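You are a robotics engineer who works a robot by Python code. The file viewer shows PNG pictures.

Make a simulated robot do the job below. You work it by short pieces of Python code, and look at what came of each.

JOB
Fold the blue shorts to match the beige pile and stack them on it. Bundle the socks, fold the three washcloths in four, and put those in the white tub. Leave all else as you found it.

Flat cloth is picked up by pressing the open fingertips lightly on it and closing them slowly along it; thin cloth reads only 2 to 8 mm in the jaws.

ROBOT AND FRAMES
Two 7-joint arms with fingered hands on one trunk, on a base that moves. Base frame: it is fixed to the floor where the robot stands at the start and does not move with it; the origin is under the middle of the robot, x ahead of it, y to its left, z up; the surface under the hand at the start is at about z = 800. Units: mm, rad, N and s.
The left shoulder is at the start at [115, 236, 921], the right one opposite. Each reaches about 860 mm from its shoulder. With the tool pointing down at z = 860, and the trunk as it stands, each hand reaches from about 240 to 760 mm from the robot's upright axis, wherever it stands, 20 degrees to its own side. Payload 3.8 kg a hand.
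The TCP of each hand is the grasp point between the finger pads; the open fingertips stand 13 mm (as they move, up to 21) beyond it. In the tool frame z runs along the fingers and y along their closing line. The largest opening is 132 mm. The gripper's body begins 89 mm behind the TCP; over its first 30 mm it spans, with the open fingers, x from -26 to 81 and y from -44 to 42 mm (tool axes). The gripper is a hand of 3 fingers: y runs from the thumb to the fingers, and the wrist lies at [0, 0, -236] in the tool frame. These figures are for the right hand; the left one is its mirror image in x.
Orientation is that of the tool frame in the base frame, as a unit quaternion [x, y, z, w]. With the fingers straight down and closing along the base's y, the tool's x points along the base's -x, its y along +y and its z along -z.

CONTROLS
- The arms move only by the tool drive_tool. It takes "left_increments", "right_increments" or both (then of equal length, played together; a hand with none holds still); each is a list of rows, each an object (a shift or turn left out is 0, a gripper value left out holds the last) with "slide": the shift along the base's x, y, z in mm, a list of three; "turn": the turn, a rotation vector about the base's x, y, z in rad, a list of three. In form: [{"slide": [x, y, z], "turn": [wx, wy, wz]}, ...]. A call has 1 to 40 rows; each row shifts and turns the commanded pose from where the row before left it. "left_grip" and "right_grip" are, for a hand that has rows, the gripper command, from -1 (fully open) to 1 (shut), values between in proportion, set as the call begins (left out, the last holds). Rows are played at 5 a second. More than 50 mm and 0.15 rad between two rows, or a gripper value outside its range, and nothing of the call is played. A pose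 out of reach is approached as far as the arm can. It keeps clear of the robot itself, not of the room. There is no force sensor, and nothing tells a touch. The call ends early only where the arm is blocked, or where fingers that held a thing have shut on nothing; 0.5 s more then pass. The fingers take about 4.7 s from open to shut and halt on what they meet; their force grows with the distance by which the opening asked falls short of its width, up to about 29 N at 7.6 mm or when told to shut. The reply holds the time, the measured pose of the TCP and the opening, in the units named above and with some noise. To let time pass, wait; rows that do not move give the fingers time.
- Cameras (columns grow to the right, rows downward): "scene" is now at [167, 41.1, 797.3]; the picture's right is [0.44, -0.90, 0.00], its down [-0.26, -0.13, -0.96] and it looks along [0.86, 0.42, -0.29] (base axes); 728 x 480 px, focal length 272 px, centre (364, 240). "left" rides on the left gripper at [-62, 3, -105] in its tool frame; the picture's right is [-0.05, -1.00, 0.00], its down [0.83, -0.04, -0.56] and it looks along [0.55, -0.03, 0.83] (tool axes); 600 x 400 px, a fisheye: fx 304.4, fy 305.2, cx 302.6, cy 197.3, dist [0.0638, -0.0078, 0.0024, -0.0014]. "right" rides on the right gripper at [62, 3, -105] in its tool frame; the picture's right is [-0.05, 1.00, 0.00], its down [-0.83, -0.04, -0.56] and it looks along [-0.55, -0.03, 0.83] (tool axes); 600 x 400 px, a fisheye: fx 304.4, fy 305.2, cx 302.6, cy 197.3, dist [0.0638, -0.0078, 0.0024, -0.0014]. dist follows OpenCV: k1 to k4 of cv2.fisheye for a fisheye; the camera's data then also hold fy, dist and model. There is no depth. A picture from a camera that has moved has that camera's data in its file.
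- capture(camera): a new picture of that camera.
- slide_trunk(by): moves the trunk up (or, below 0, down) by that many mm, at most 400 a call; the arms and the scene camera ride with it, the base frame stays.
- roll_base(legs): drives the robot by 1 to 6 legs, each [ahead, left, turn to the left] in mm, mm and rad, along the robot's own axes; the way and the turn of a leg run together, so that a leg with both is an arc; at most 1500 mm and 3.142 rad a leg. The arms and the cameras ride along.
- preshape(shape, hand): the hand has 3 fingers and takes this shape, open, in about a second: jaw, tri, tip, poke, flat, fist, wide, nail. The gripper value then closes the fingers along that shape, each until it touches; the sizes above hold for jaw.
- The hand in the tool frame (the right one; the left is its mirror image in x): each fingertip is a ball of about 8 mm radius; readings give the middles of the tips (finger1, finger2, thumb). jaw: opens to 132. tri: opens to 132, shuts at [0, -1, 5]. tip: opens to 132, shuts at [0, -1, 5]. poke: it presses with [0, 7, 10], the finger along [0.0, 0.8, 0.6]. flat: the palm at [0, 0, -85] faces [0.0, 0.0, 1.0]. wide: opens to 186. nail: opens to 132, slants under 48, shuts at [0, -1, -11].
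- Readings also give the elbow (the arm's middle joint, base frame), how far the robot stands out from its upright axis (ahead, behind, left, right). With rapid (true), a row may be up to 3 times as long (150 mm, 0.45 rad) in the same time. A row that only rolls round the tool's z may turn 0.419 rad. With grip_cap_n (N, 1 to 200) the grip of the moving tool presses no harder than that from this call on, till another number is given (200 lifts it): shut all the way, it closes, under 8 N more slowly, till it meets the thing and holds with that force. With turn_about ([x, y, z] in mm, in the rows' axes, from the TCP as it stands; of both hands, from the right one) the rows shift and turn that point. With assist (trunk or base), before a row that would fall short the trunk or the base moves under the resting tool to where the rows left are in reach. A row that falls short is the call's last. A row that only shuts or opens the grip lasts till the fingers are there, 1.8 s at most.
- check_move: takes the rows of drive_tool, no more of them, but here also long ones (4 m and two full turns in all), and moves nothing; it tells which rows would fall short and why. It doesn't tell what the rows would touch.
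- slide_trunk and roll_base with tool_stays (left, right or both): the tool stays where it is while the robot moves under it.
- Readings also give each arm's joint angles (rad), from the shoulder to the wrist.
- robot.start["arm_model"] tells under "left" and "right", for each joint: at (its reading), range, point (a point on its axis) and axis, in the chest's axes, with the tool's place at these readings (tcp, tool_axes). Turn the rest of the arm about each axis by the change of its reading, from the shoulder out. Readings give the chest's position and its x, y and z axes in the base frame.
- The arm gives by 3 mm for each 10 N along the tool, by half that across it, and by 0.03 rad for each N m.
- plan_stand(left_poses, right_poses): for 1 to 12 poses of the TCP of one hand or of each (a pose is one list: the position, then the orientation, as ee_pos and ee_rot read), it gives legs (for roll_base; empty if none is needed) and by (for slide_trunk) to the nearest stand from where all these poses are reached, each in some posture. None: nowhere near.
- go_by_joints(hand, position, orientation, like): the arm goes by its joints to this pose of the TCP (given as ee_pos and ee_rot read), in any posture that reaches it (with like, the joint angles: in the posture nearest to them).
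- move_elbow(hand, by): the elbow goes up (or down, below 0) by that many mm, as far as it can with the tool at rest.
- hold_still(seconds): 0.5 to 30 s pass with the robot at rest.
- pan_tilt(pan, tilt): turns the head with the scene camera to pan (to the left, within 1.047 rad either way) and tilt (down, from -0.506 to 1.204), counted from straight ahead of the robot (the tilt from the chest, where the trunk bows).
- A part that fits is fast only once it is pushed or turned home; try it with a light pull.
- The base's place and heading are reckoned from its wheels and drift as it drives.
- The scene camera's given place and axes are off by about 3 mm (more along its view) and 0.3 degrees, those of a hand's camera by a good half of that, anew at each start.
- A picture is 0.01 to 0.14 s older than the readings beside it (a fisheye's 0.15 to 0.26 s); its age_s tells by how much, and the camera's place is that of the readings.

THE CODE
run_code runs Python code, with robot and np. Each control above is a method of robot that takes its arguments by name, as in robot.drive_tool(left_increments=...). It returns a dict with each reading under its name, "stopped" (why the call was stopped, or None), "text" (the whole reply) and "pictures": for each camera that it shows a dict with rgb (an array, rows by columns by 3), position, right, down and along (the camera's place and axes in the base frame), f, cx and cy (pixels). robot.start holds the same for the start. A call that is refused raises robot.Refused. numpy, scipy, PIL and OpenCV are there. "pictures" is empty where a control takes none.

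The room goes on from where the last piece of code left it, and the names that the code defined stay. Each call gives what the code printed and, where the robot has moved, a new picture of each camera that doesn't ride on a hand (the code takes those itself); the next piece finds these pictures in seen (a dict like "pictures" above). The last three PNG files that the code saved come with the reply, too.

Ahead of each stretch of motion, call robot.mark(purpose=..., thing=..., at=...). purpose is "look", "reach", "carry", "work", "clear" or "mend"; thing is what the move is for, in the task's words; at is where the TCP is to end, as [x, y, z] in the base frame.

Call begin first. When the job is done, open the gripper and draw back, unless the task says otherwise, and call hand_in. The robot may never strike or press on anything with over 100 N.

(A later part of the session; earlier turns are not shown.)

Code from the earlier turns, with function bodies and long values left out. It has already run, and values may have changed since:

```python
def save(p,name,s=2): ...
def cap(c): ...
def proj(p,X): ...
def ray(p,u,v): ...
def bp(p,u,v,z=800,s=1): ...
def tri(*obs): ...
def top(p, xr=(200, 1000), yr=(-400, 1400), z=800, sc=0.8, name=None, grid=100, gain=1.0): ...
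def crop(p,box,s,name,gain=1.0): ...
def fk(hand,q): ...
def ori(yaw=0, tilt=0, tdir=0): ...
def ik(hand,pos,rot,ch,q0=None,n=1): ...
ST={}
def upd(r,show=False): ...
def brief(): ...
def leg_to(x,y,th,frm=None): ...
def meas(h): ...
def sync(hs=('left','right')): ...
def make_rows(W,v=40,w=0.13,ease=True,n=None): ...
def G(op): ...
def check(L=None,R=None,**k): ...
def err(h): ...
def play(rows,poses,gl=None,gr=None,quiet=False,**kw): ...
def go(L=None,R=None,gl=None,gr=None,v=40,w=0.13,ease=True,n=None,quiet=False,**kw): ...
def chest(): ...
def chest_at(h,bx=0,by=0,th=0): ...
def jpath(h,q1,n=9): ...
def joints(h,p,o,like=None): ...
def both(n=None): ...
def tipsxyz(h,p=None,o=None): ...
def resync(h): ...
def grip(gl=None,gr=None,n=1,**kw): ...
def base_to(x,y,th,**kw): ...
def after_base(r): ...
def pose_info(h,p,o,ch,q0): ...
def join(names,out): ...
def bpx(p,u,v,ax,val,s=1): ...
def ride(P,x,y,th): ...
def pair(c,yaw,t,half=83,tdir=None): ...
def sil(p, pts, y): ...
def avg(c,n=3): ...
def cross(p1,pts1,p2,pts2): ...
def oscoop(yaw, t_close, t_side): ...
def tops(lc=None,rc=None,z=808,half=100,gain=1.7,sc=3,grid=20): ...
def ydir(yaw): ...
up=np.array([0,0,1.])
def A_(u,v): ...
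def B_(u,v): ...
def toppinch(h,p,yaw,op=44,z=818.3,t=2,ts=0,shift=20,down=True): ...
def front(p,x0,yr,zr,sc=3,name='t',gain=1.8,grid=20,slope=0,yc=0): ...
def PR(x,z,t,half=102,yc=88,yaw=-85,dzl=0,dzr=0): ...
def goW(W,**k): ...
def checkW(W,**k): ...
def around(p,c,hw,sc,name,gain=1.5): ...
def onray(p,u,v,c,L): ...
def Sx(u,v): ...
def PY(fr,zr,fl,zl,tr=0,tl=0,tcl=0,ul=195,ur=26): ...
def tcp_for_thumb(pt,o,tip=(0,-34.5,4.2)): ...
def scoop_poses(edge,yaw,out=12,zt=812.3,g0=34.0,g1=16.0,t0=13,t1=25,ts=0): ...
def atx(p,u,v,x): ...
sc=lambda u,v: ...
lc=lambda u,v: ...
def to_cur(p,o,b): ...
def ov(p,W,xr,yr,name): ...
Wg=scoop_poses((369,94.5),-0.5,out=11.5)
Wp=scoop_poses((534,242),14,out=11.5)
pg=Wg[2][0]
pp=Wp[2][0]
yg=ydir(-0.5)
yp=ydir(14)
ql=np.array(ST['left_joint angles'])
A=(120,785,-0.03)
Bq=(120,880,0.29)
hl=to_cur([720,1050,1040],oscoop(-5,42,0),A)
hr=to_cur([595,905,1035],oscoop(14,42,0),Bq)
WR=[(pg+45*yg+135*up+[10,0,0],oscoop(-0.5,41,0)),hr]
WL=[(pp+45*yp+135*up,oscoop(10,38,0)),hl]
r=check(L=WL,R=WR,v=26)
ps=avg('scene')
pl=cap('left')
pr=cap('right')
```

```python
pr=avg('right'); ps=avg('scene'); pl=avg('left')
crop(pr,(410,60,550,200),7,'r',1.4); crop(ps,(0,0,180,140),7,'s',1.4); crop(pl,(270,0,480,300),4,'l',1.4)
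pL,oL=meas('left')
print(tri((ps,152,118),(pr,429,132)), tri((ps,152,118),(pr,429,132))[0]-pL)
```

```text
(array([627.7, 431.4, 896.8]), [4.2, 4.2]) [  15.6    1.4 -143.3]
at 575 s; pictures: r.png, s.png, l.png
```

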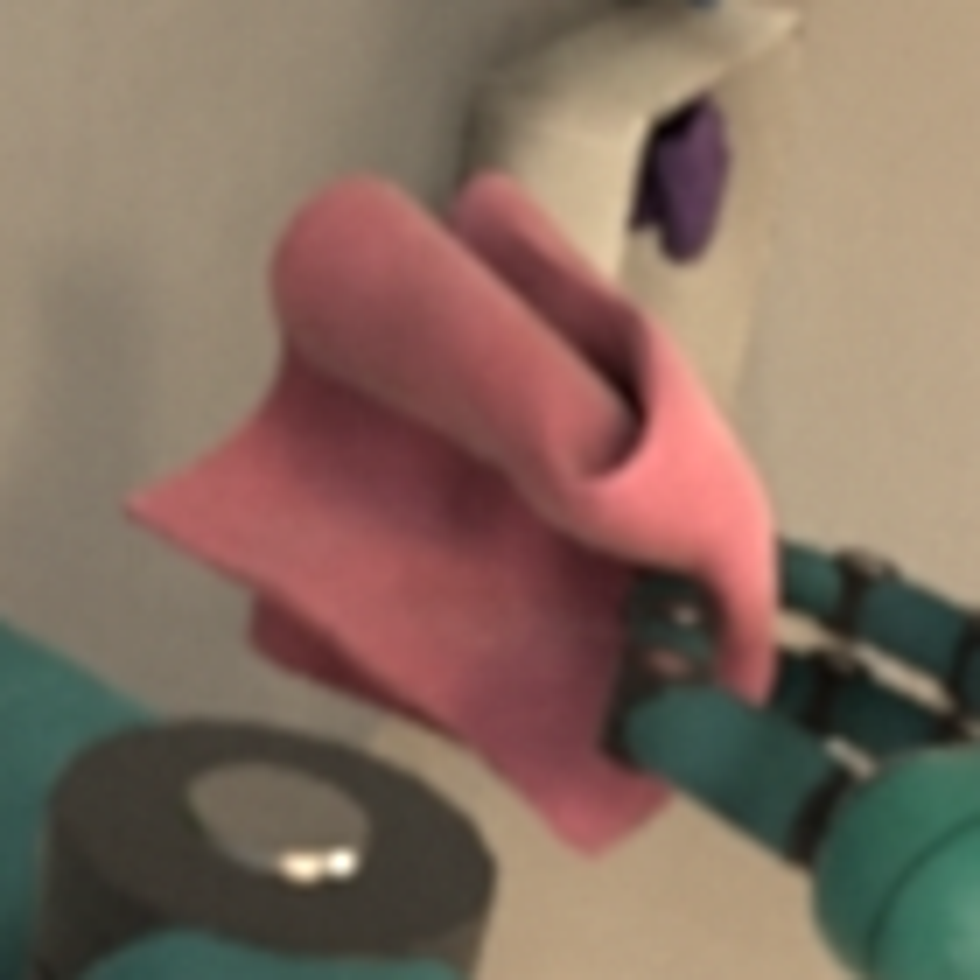

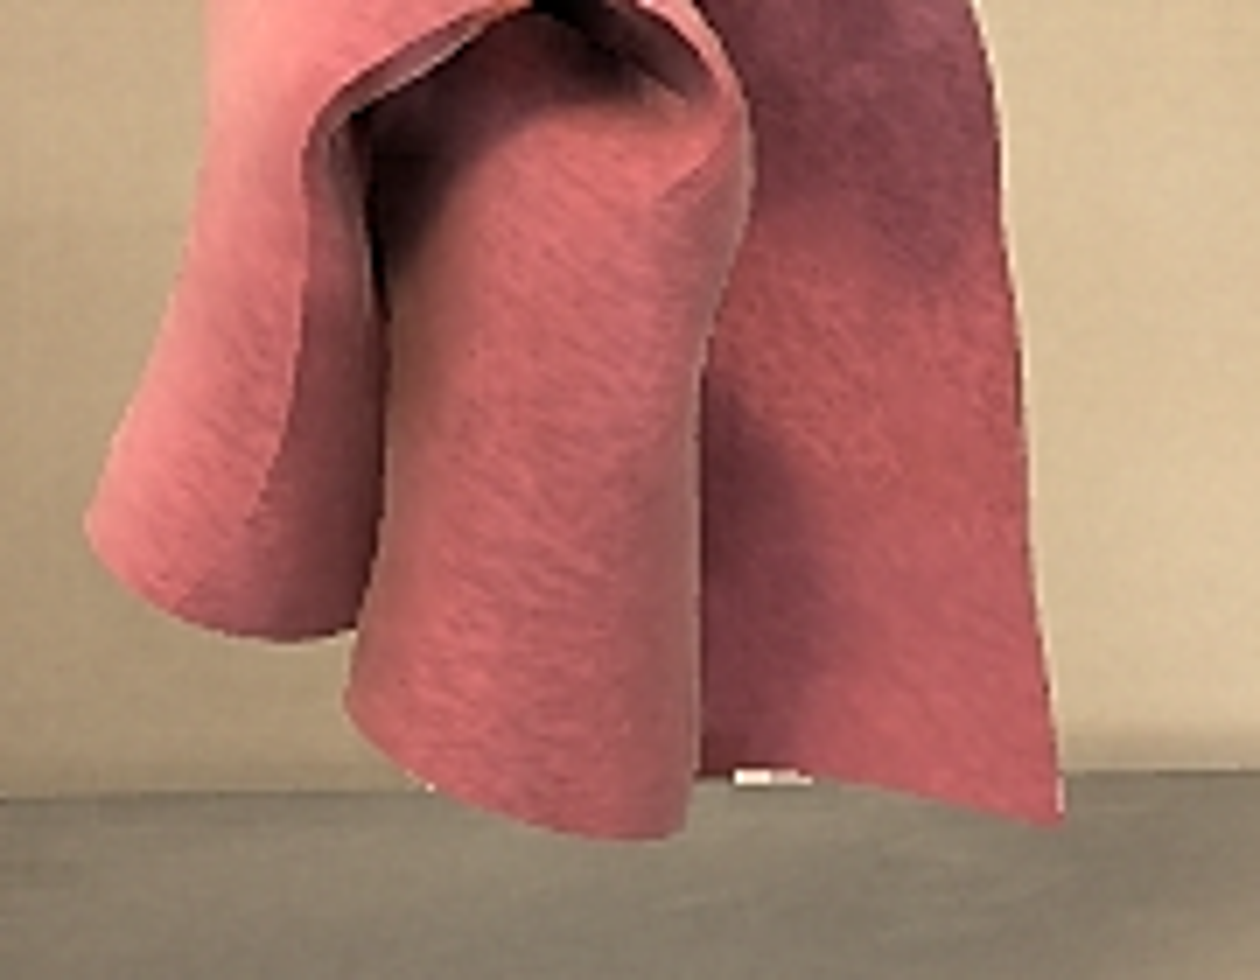

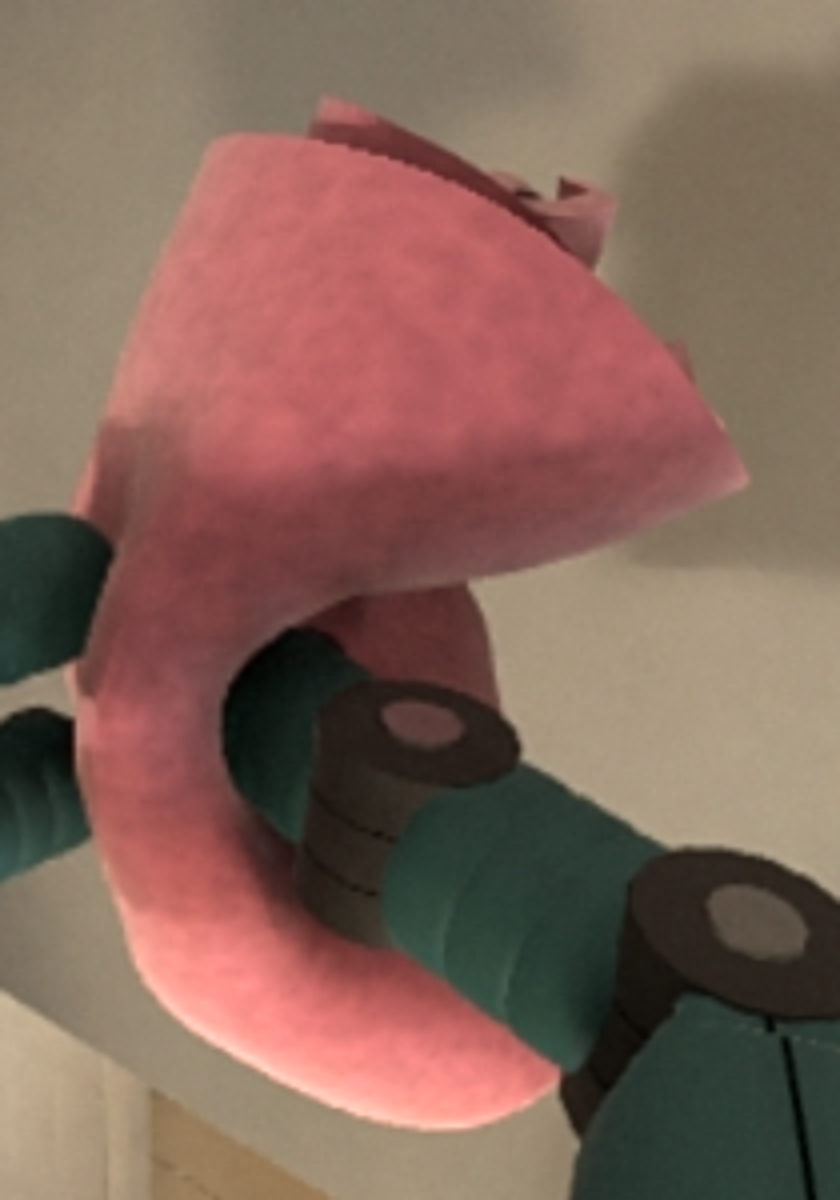

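```python
print('tube corner',tri((ps,88,119),(pr,452,92))[0]-pL,tri((ps,88,119),(pr,452,92))[1],'upper tube',tri((ps,35,90),(pr,478,86))[0]-pL)
print('loose corner by left cam',[(bp(pl,440,86,pL[2]-d)-pL).round() for d in (120,140)],[(bp(pl,351,24,pL[2]-d)-pL).round() for d in (100,120)],[(bp(pl,410,44,pL[2]-d)-pL).round() for d in (120,140)])
base_to(*A)
ps=avg('scene'); save(ps,'s',2)
pl=avg('left'); save(pl,'l',2)
top(pl,xr=(580,880),yr=(900,1300),z=830,sc=2.5,name='lt',grid=20,gain=1.6)
```

```text
tube corner [ -56.1   25.2 -120. ] [3.9, 3.9] upper tube [-70.8  46.3 -84.4]
loose corner by left cam [array([  27.,  -12., -120.]), array([  23.,   -6., -140.])] [array([  59.,   47., -100.]), array([  59.,   61., -120.])] [array([  50.,   13., -120.]), array([  49.,   21., -140.])]
left [710.0, 1054.6, 1040.3] [0.035, 0.933, 0.357, 0.014] open 6.5 q [2.033, 0.663, -1.958, 1.096, -1.557, 1.707, -0.913] elbow [457.9, 1060.0, 1290.0]
right [573.3, 662.1, 1034.8] [0.029, 0.933, 0.358, 0.009] open 10.8 q [1.108, 1.082, -0.6, 1.824, 1.869, -1.306, -0.639] elbow [355.8, 309.9, 1119.0]
t 581.4 base [114.1, 781.8, -0.016] trunk [-469.0, 12.0]
at 583 s; pictures: scene, s.png, l.png, lt.png
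```

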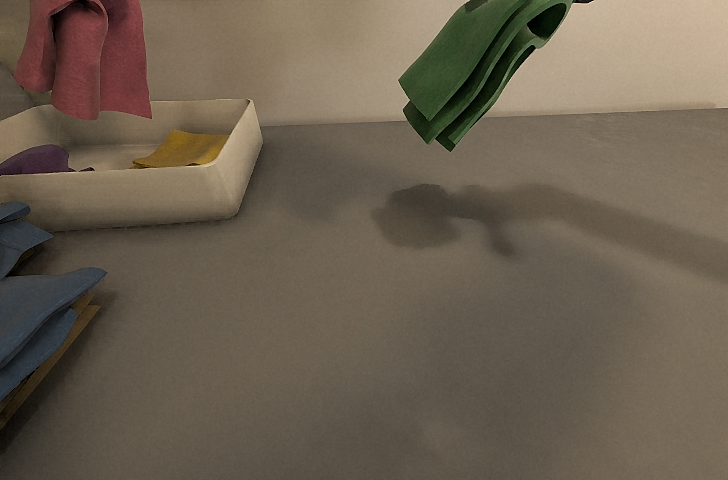

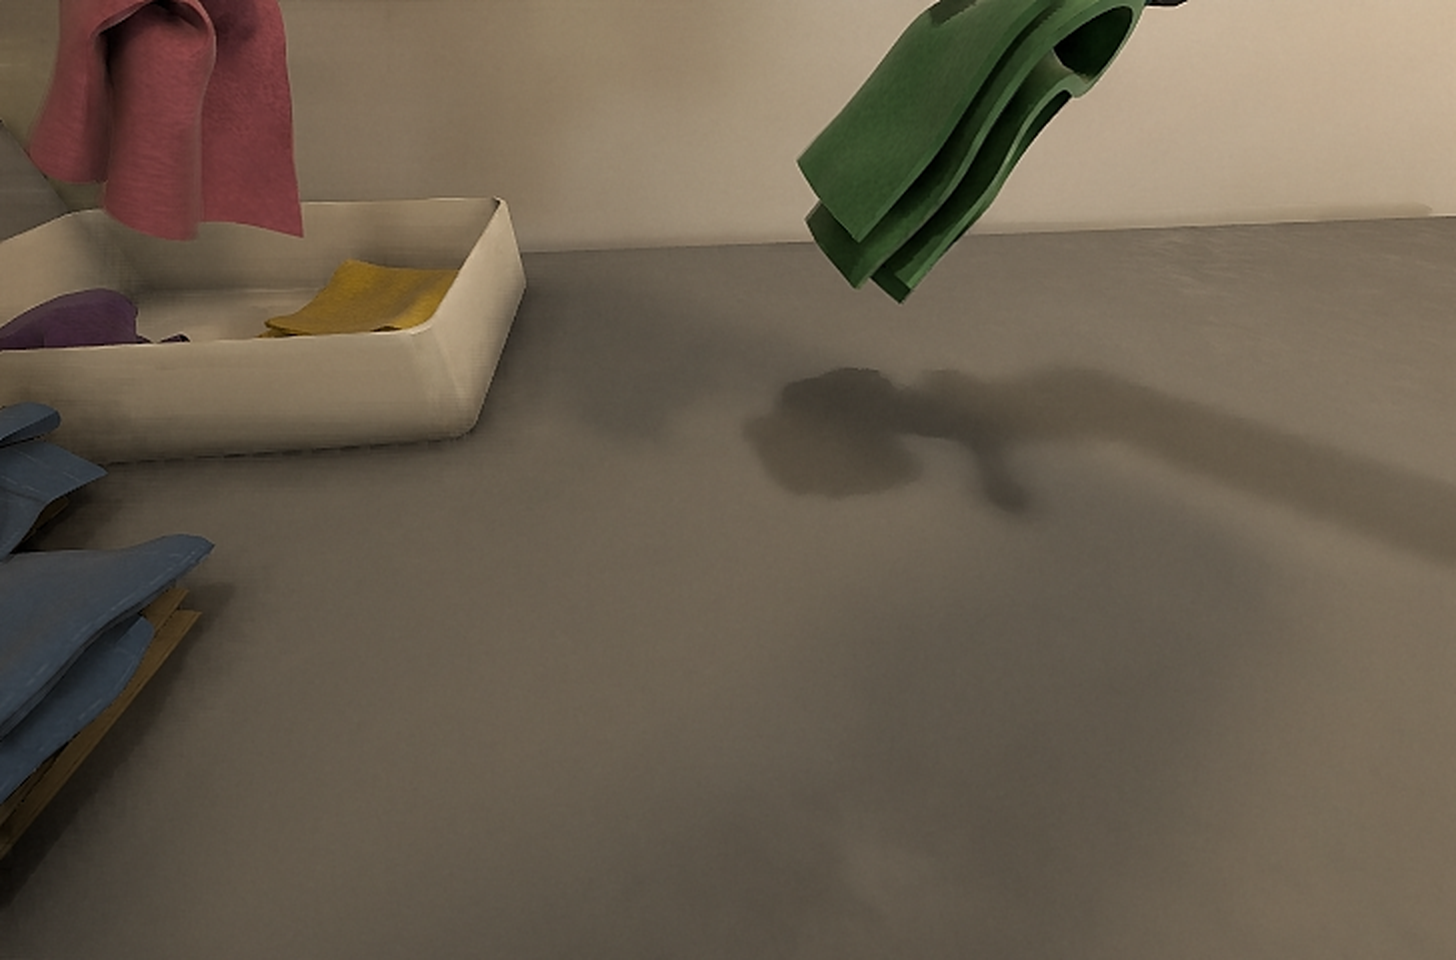

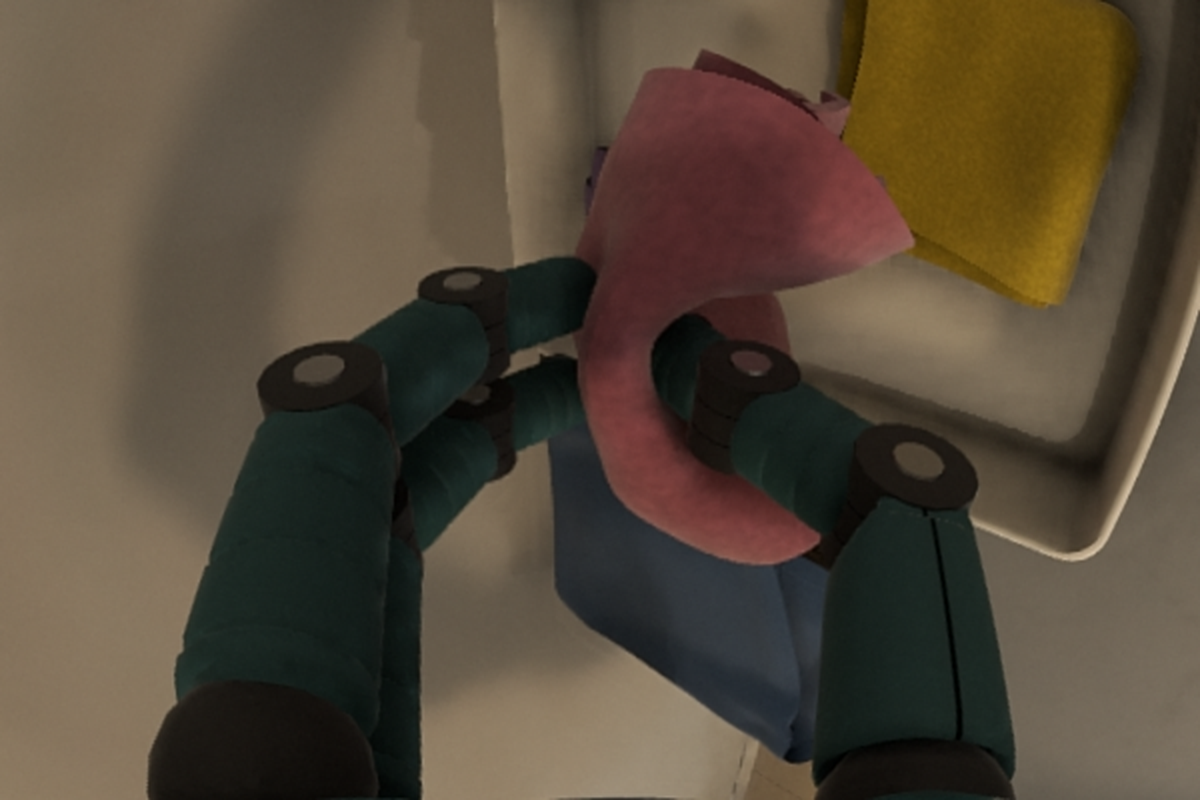

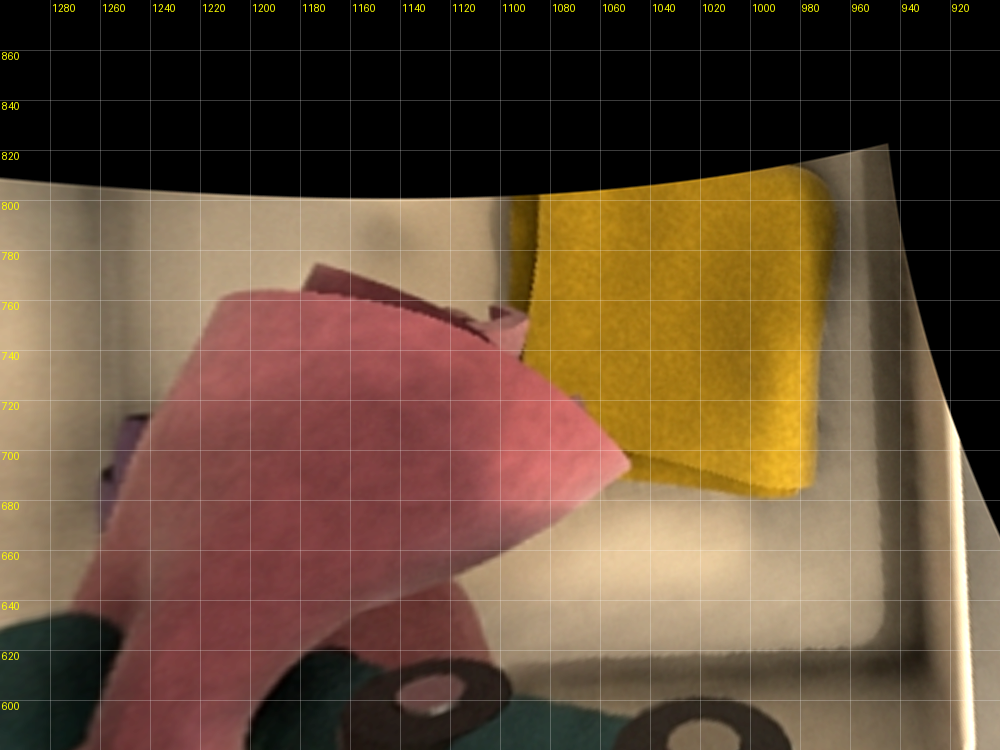

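```python
print('rim',[bp(pl,u,v,882,2).round()[:2].tolist() for u,v in [(1195,300),(1150,440),(1100,545)]])
W=[([745,1075,1015],oscoop(-3,44,5)),([772,1084,988],oscoop(-2,45,8))]
Wt=[([765,1068,965],oscoop(-1,45,8)),([758,1035,935],oscoop(0,40,8)),([756,1008,903],oscoop(1,30,8)),([755,996,877],oscoop(2,20,8))]
r=check(L=W+Wt,v=20)
if 'every row' in r['text']:
    robot.mark(purpose='carry',thing='pink washcloth onto the yellow one in the tub',at=[755,996,877])
    go(L=W,v=20)
ps=avg('scene'); crop(ps,(20,0,300,200),5,'s',1.6)
pl=avg('left'); save(pl,'l',2)
pr=avg('right'); crop(pr,(380,60,580,260),5,'r',1.4)
```

```text
rim [[718.0, 931.0], [663.0, 926.0], [612.0, 925.0]]
14 rows: every row is in reach
left fingertips at the last pose, as now bent (base frame): [[767.0, 1008.0, 876.0], [743.0, 1007.0, 874.0], [757.0, 985.0, 868.0]]
left [772.2, 1084.6, 987.9] err [ 0.2  0.6 -0.1] [-0.001  0.002 -0.005] open 6.7 tips [[-11.4, 10.4, 5.8], [12.1, 10.3, 6.1], [0.4, -14.3, 3.9]] q [1.873, 0.508, -2.0, 0.73, -1.665, 1.557, -0.96]
t 584.2 trunk [-469.0, 12.0]
at 585 s; pictures: scene, s.png, l.png, r.png
```

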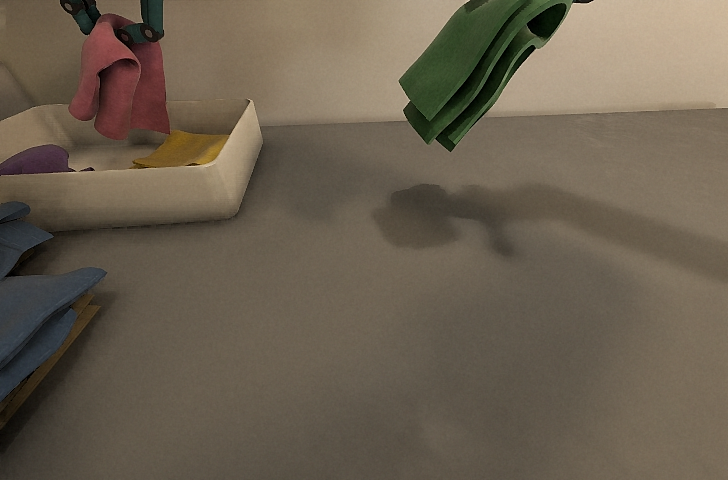

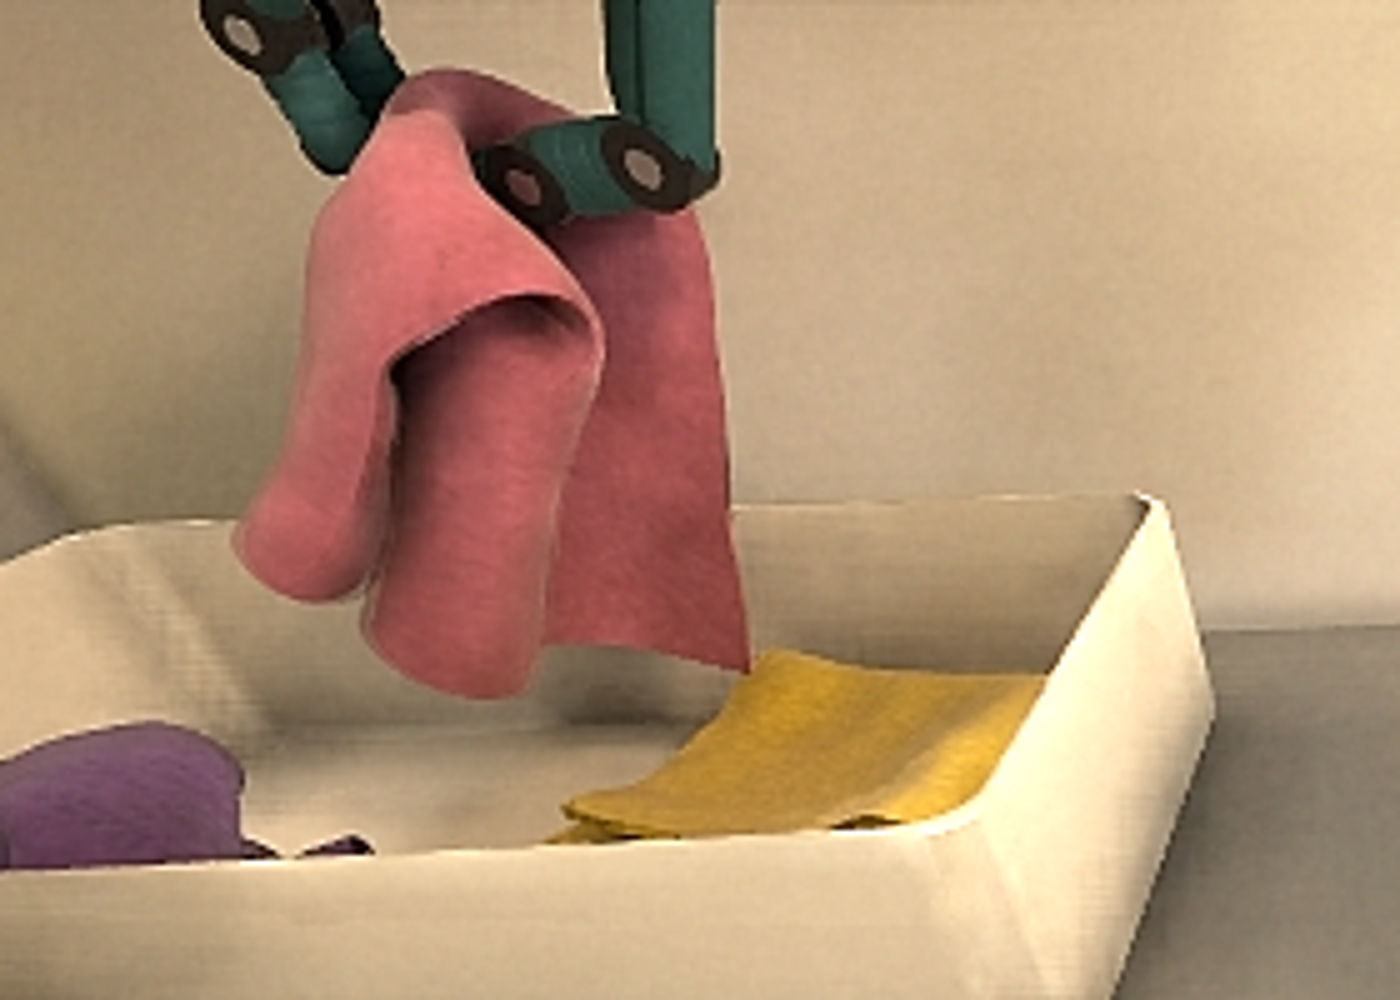

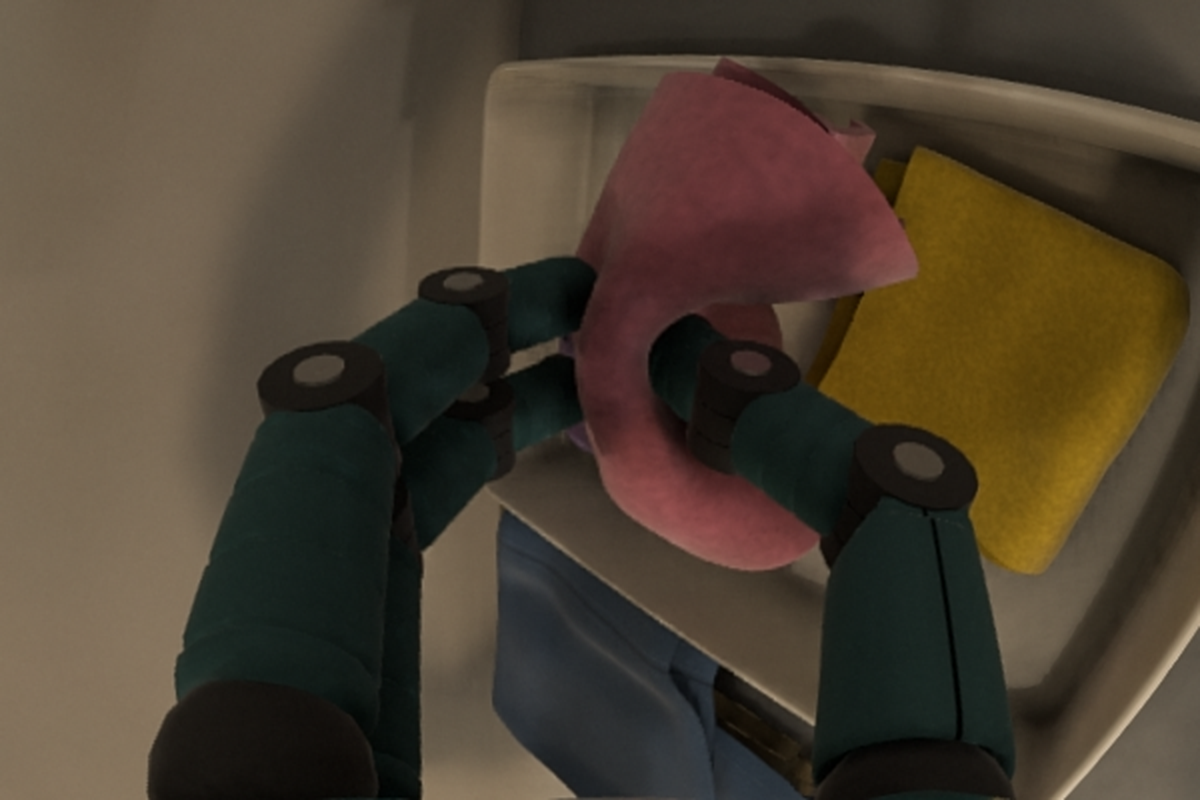

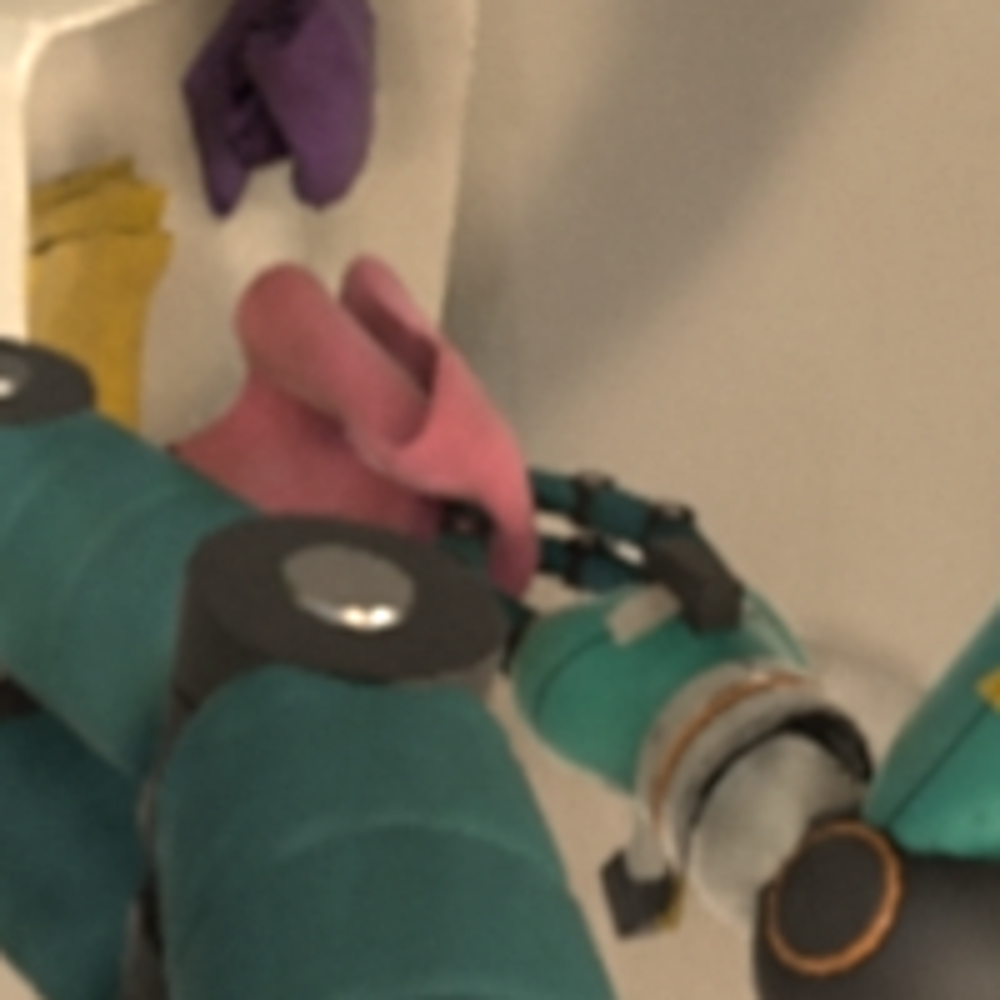

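```python
s5=lambda u,v:(20+(u+.5)/5-.5,(v+.5)/5-.5)
pL,oL=meas('left')
X,e=tri((ps,*s5(750,672)),(pl,902,221,2)); print('corner',X,e,X-pL)
print('yellow far corner',tri((ps,*s5(770,650)),(pl,918,148,2)))
W=[([771,1076,973],oscoop(-2,45,8)),([763,1060,958],oscoop(-1,45,8)),([758,1035,935],oscoop(0,40,8))]
go(L=W,v=12,w=0.08)
ps=avg('scene'); crop(ps,(20,0,300,200),5,'s',1.6)
pl=avg('left'); save(pl,'l',2)
pr=avg('right'); crop(pr,(340,60,540,260),5,'r',1.4)
```

```text
corner [ 797.2 1080.5  842. ] [4.2, 4.2] [  25.    -4.1 -145.9]
yellow far corner (array([ 823.8, 1083.7,  839.6]), [6.4, 6.4])
left [758.1, 1035.0, 934.8] err [ 0.1  0.  -0.2] [-0.001  0.004 -0.002] open 6.7 tips [[-12.0, 10.4, 5.6], [13.1, 10.0, 4.3], [0.4, -14.3, 3.9]] q [1.815, 0.433, -1.955, 0.721, -1.63, 1.538, -0.853]
t 586.6 trunk [-469.0, 12.0]
at 587 s; pictures: scene, s.png, l.png, r.png
```

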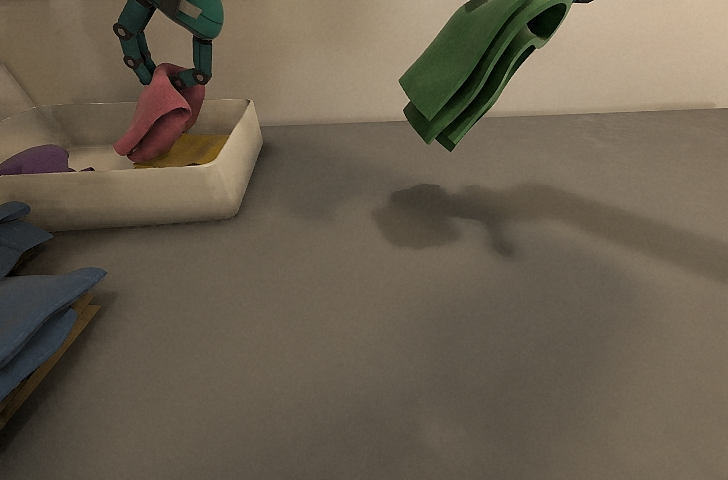

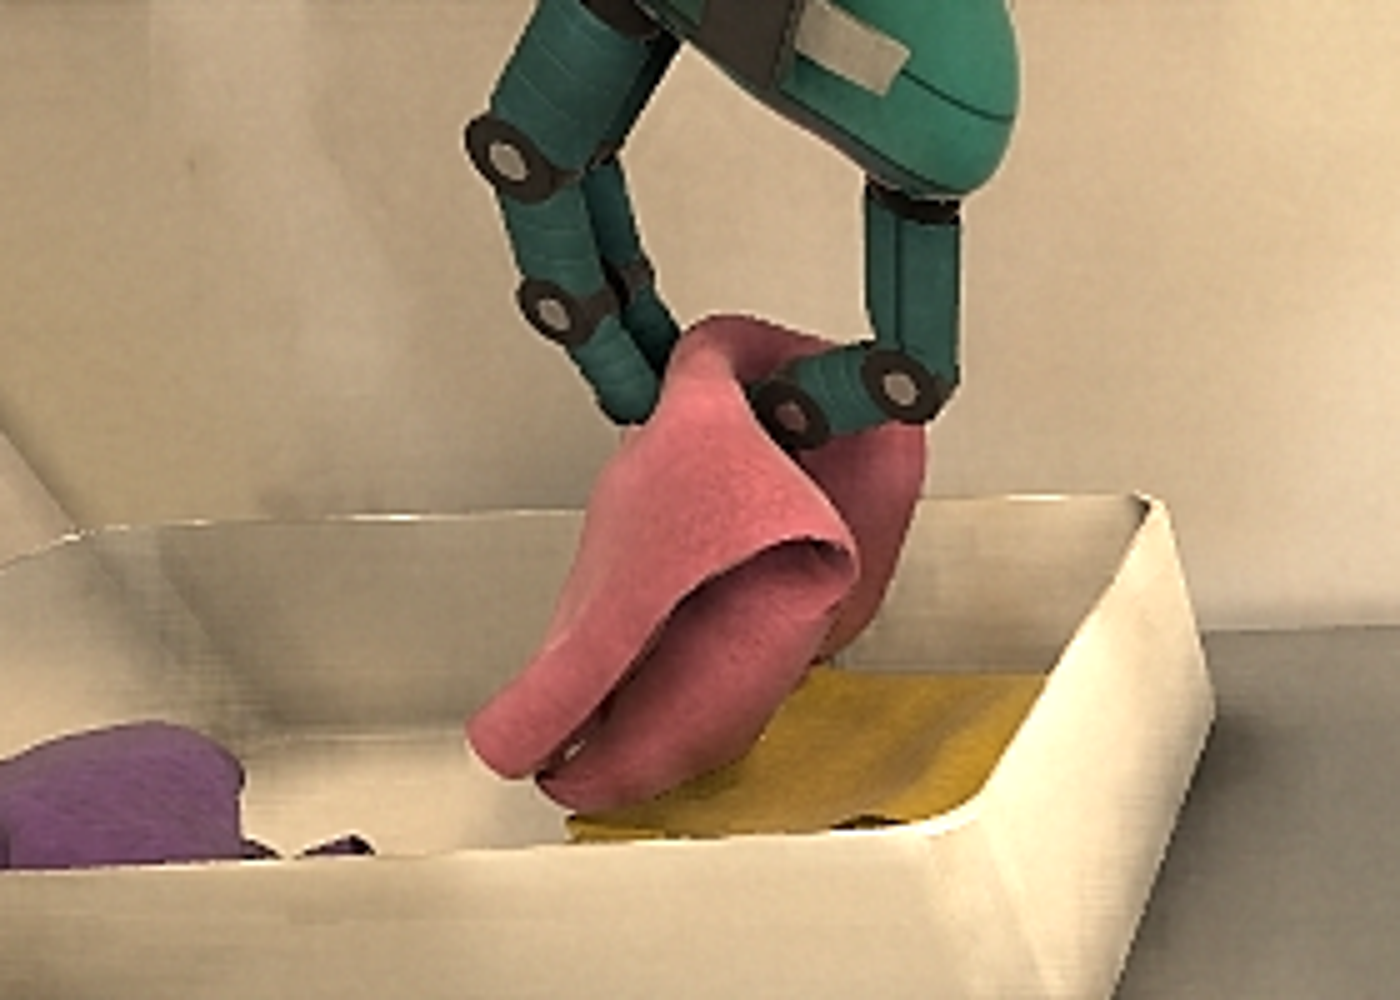

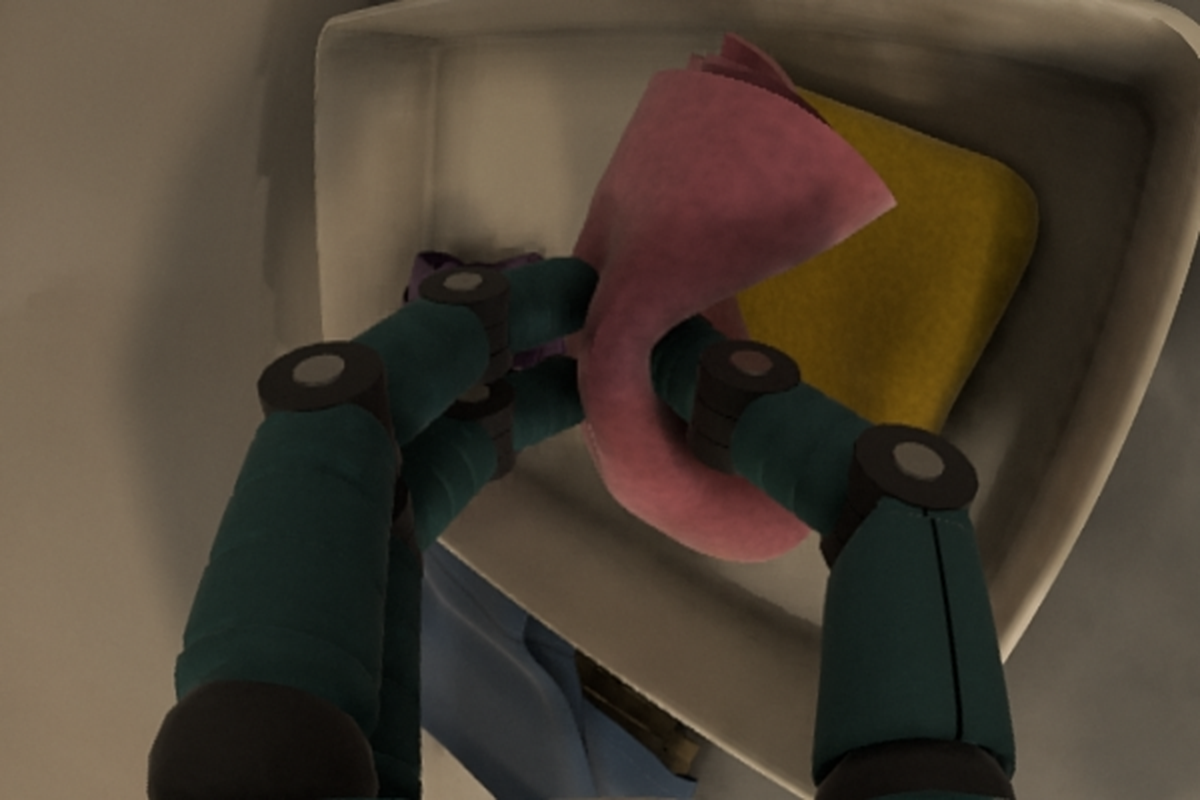

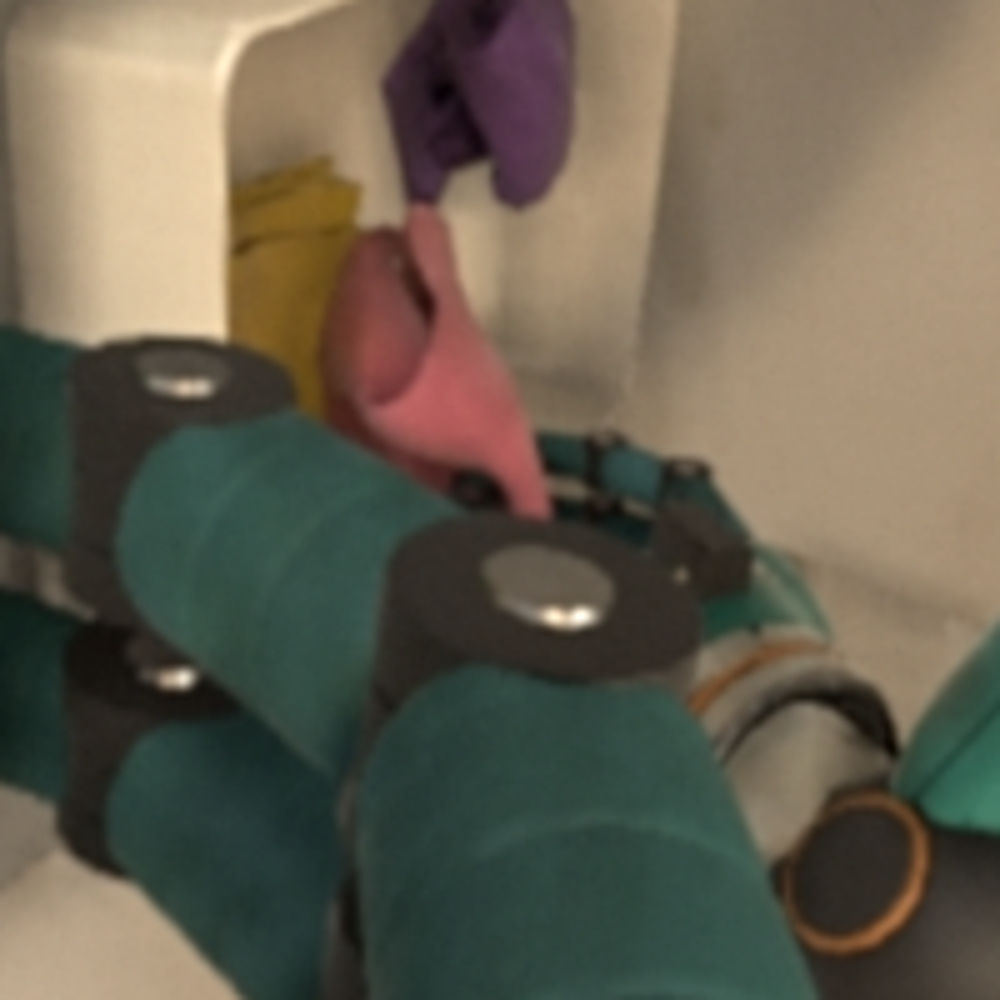

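```python
W=[([756,1011,903],oscoop(1,30,8)),([754,1001,872],oscoop(2,18,8))]
r=check(L=W,v=12,w=0.08)
if 'every row' in r['text']: go(L=W,v=12,w=0.08)
ps=avg('scene'); crop(ps,(20,0,300,200),5,'s',1.6)
pl=avg('left'); save(pl,'l',2)
```

```text
8 rows: every row is in reach
left fingertips at the last pose, as now bent (base frame): [[766.0, 1013.0, 872.0], [742.0, 1012.0, 868.0], [756.0, 989.0, 864.0]]
left [754.1, 1001.4, 871.8] err [ 0.1  0.4 -0.2] [-0.001 -0.     0.004] open 6.7 tips [[-12.0, 9.0, 3.9], [12.7, 9.1, 5.2], [0.8, -15.8, 5.0]] q [1.724, 0.569, -1.801, 0.855, -1.524, 1.304, -0.827]
t 588.9 trunk [-469.0, 12.0]
at 589 s; pictures: scene, s.png, l.png
```

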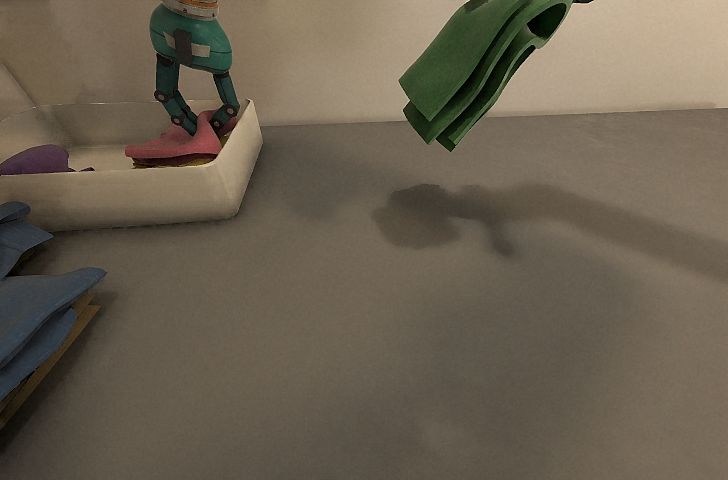

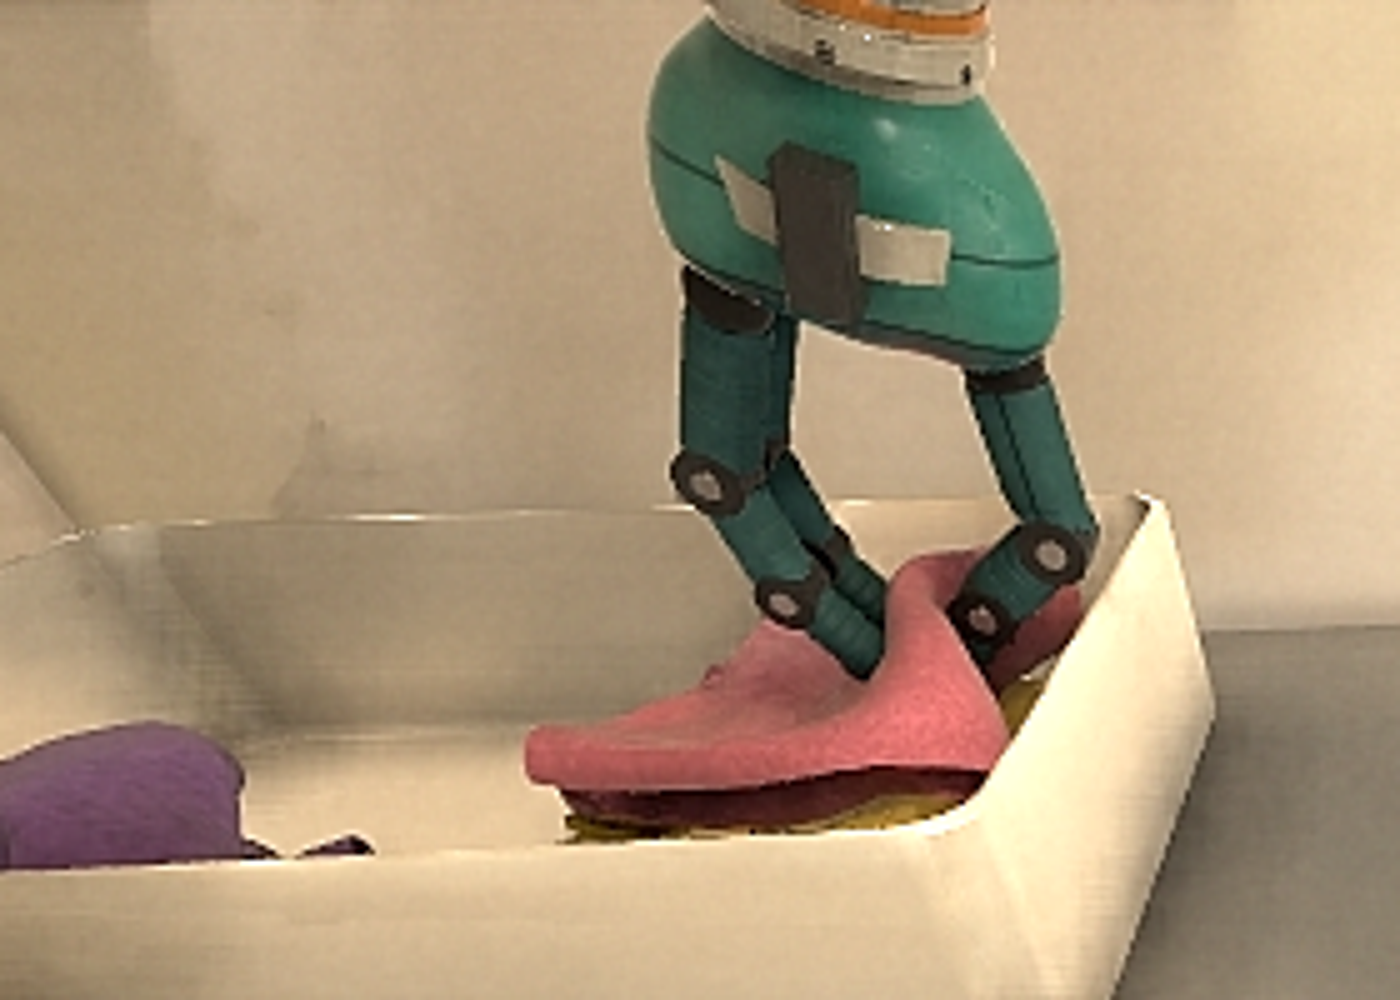

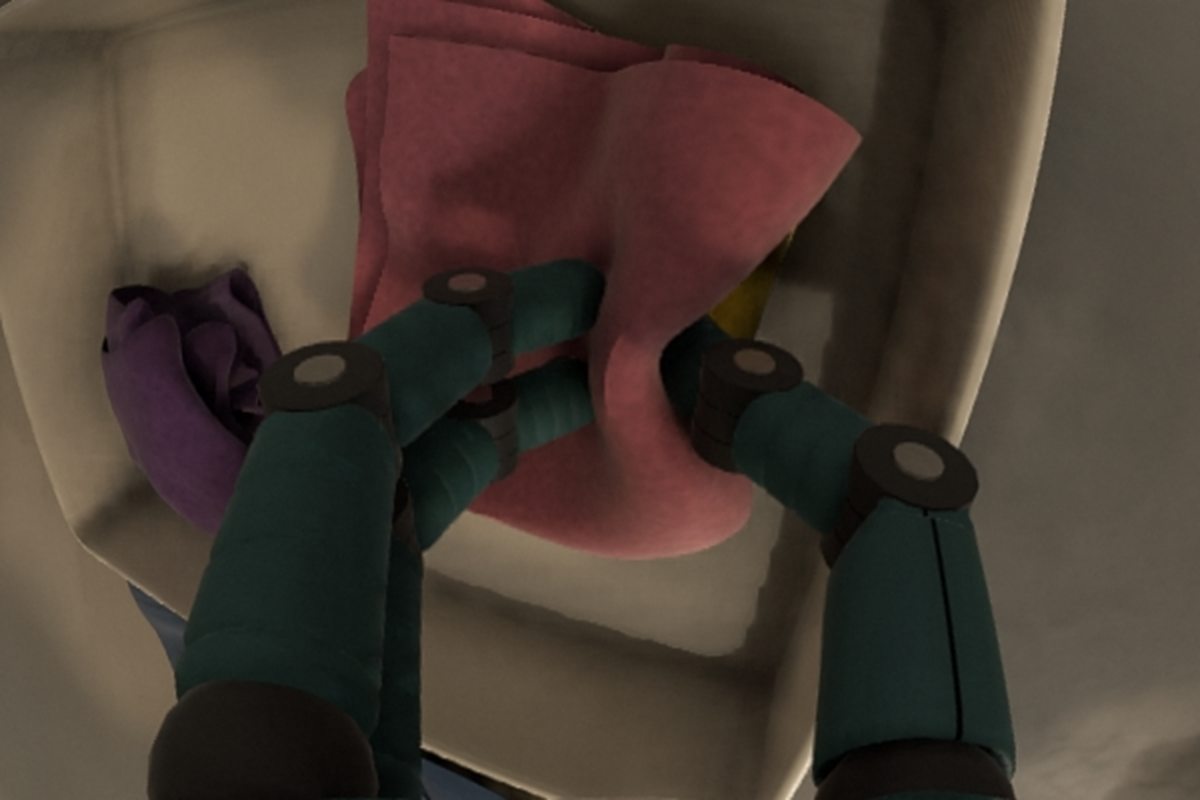

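```python
robot.mark(purpose='clear',thing='pink washcloth',at=[735,985,945])
go(L=[([753,1002,881],oscoop(2,12,8))],gl=48,n=6,ease=False)
pl=avg('left'); save(pl,'l',2)
ps=avg('scene'); crop(ps,(20,0,300,200),5,'s',1.6)
```

```text
left [752.7, 1002.5, 881.3] err [-0.3  0.5  0.3] [ 0.003 -0.001  0.003] open 47.5 tips [[-11.4, 32.1, 5.2], [12.2, 32.0, 5.1], [-0.5, -32.5, 3.9]] q [1.726, 0.661, -1.756, 0.946, -1.489, 1.258, -0.85]
t 591.1 trunk [-469.0, 12.0]
at 591 s; pictures: scene, l.png, s.png
```

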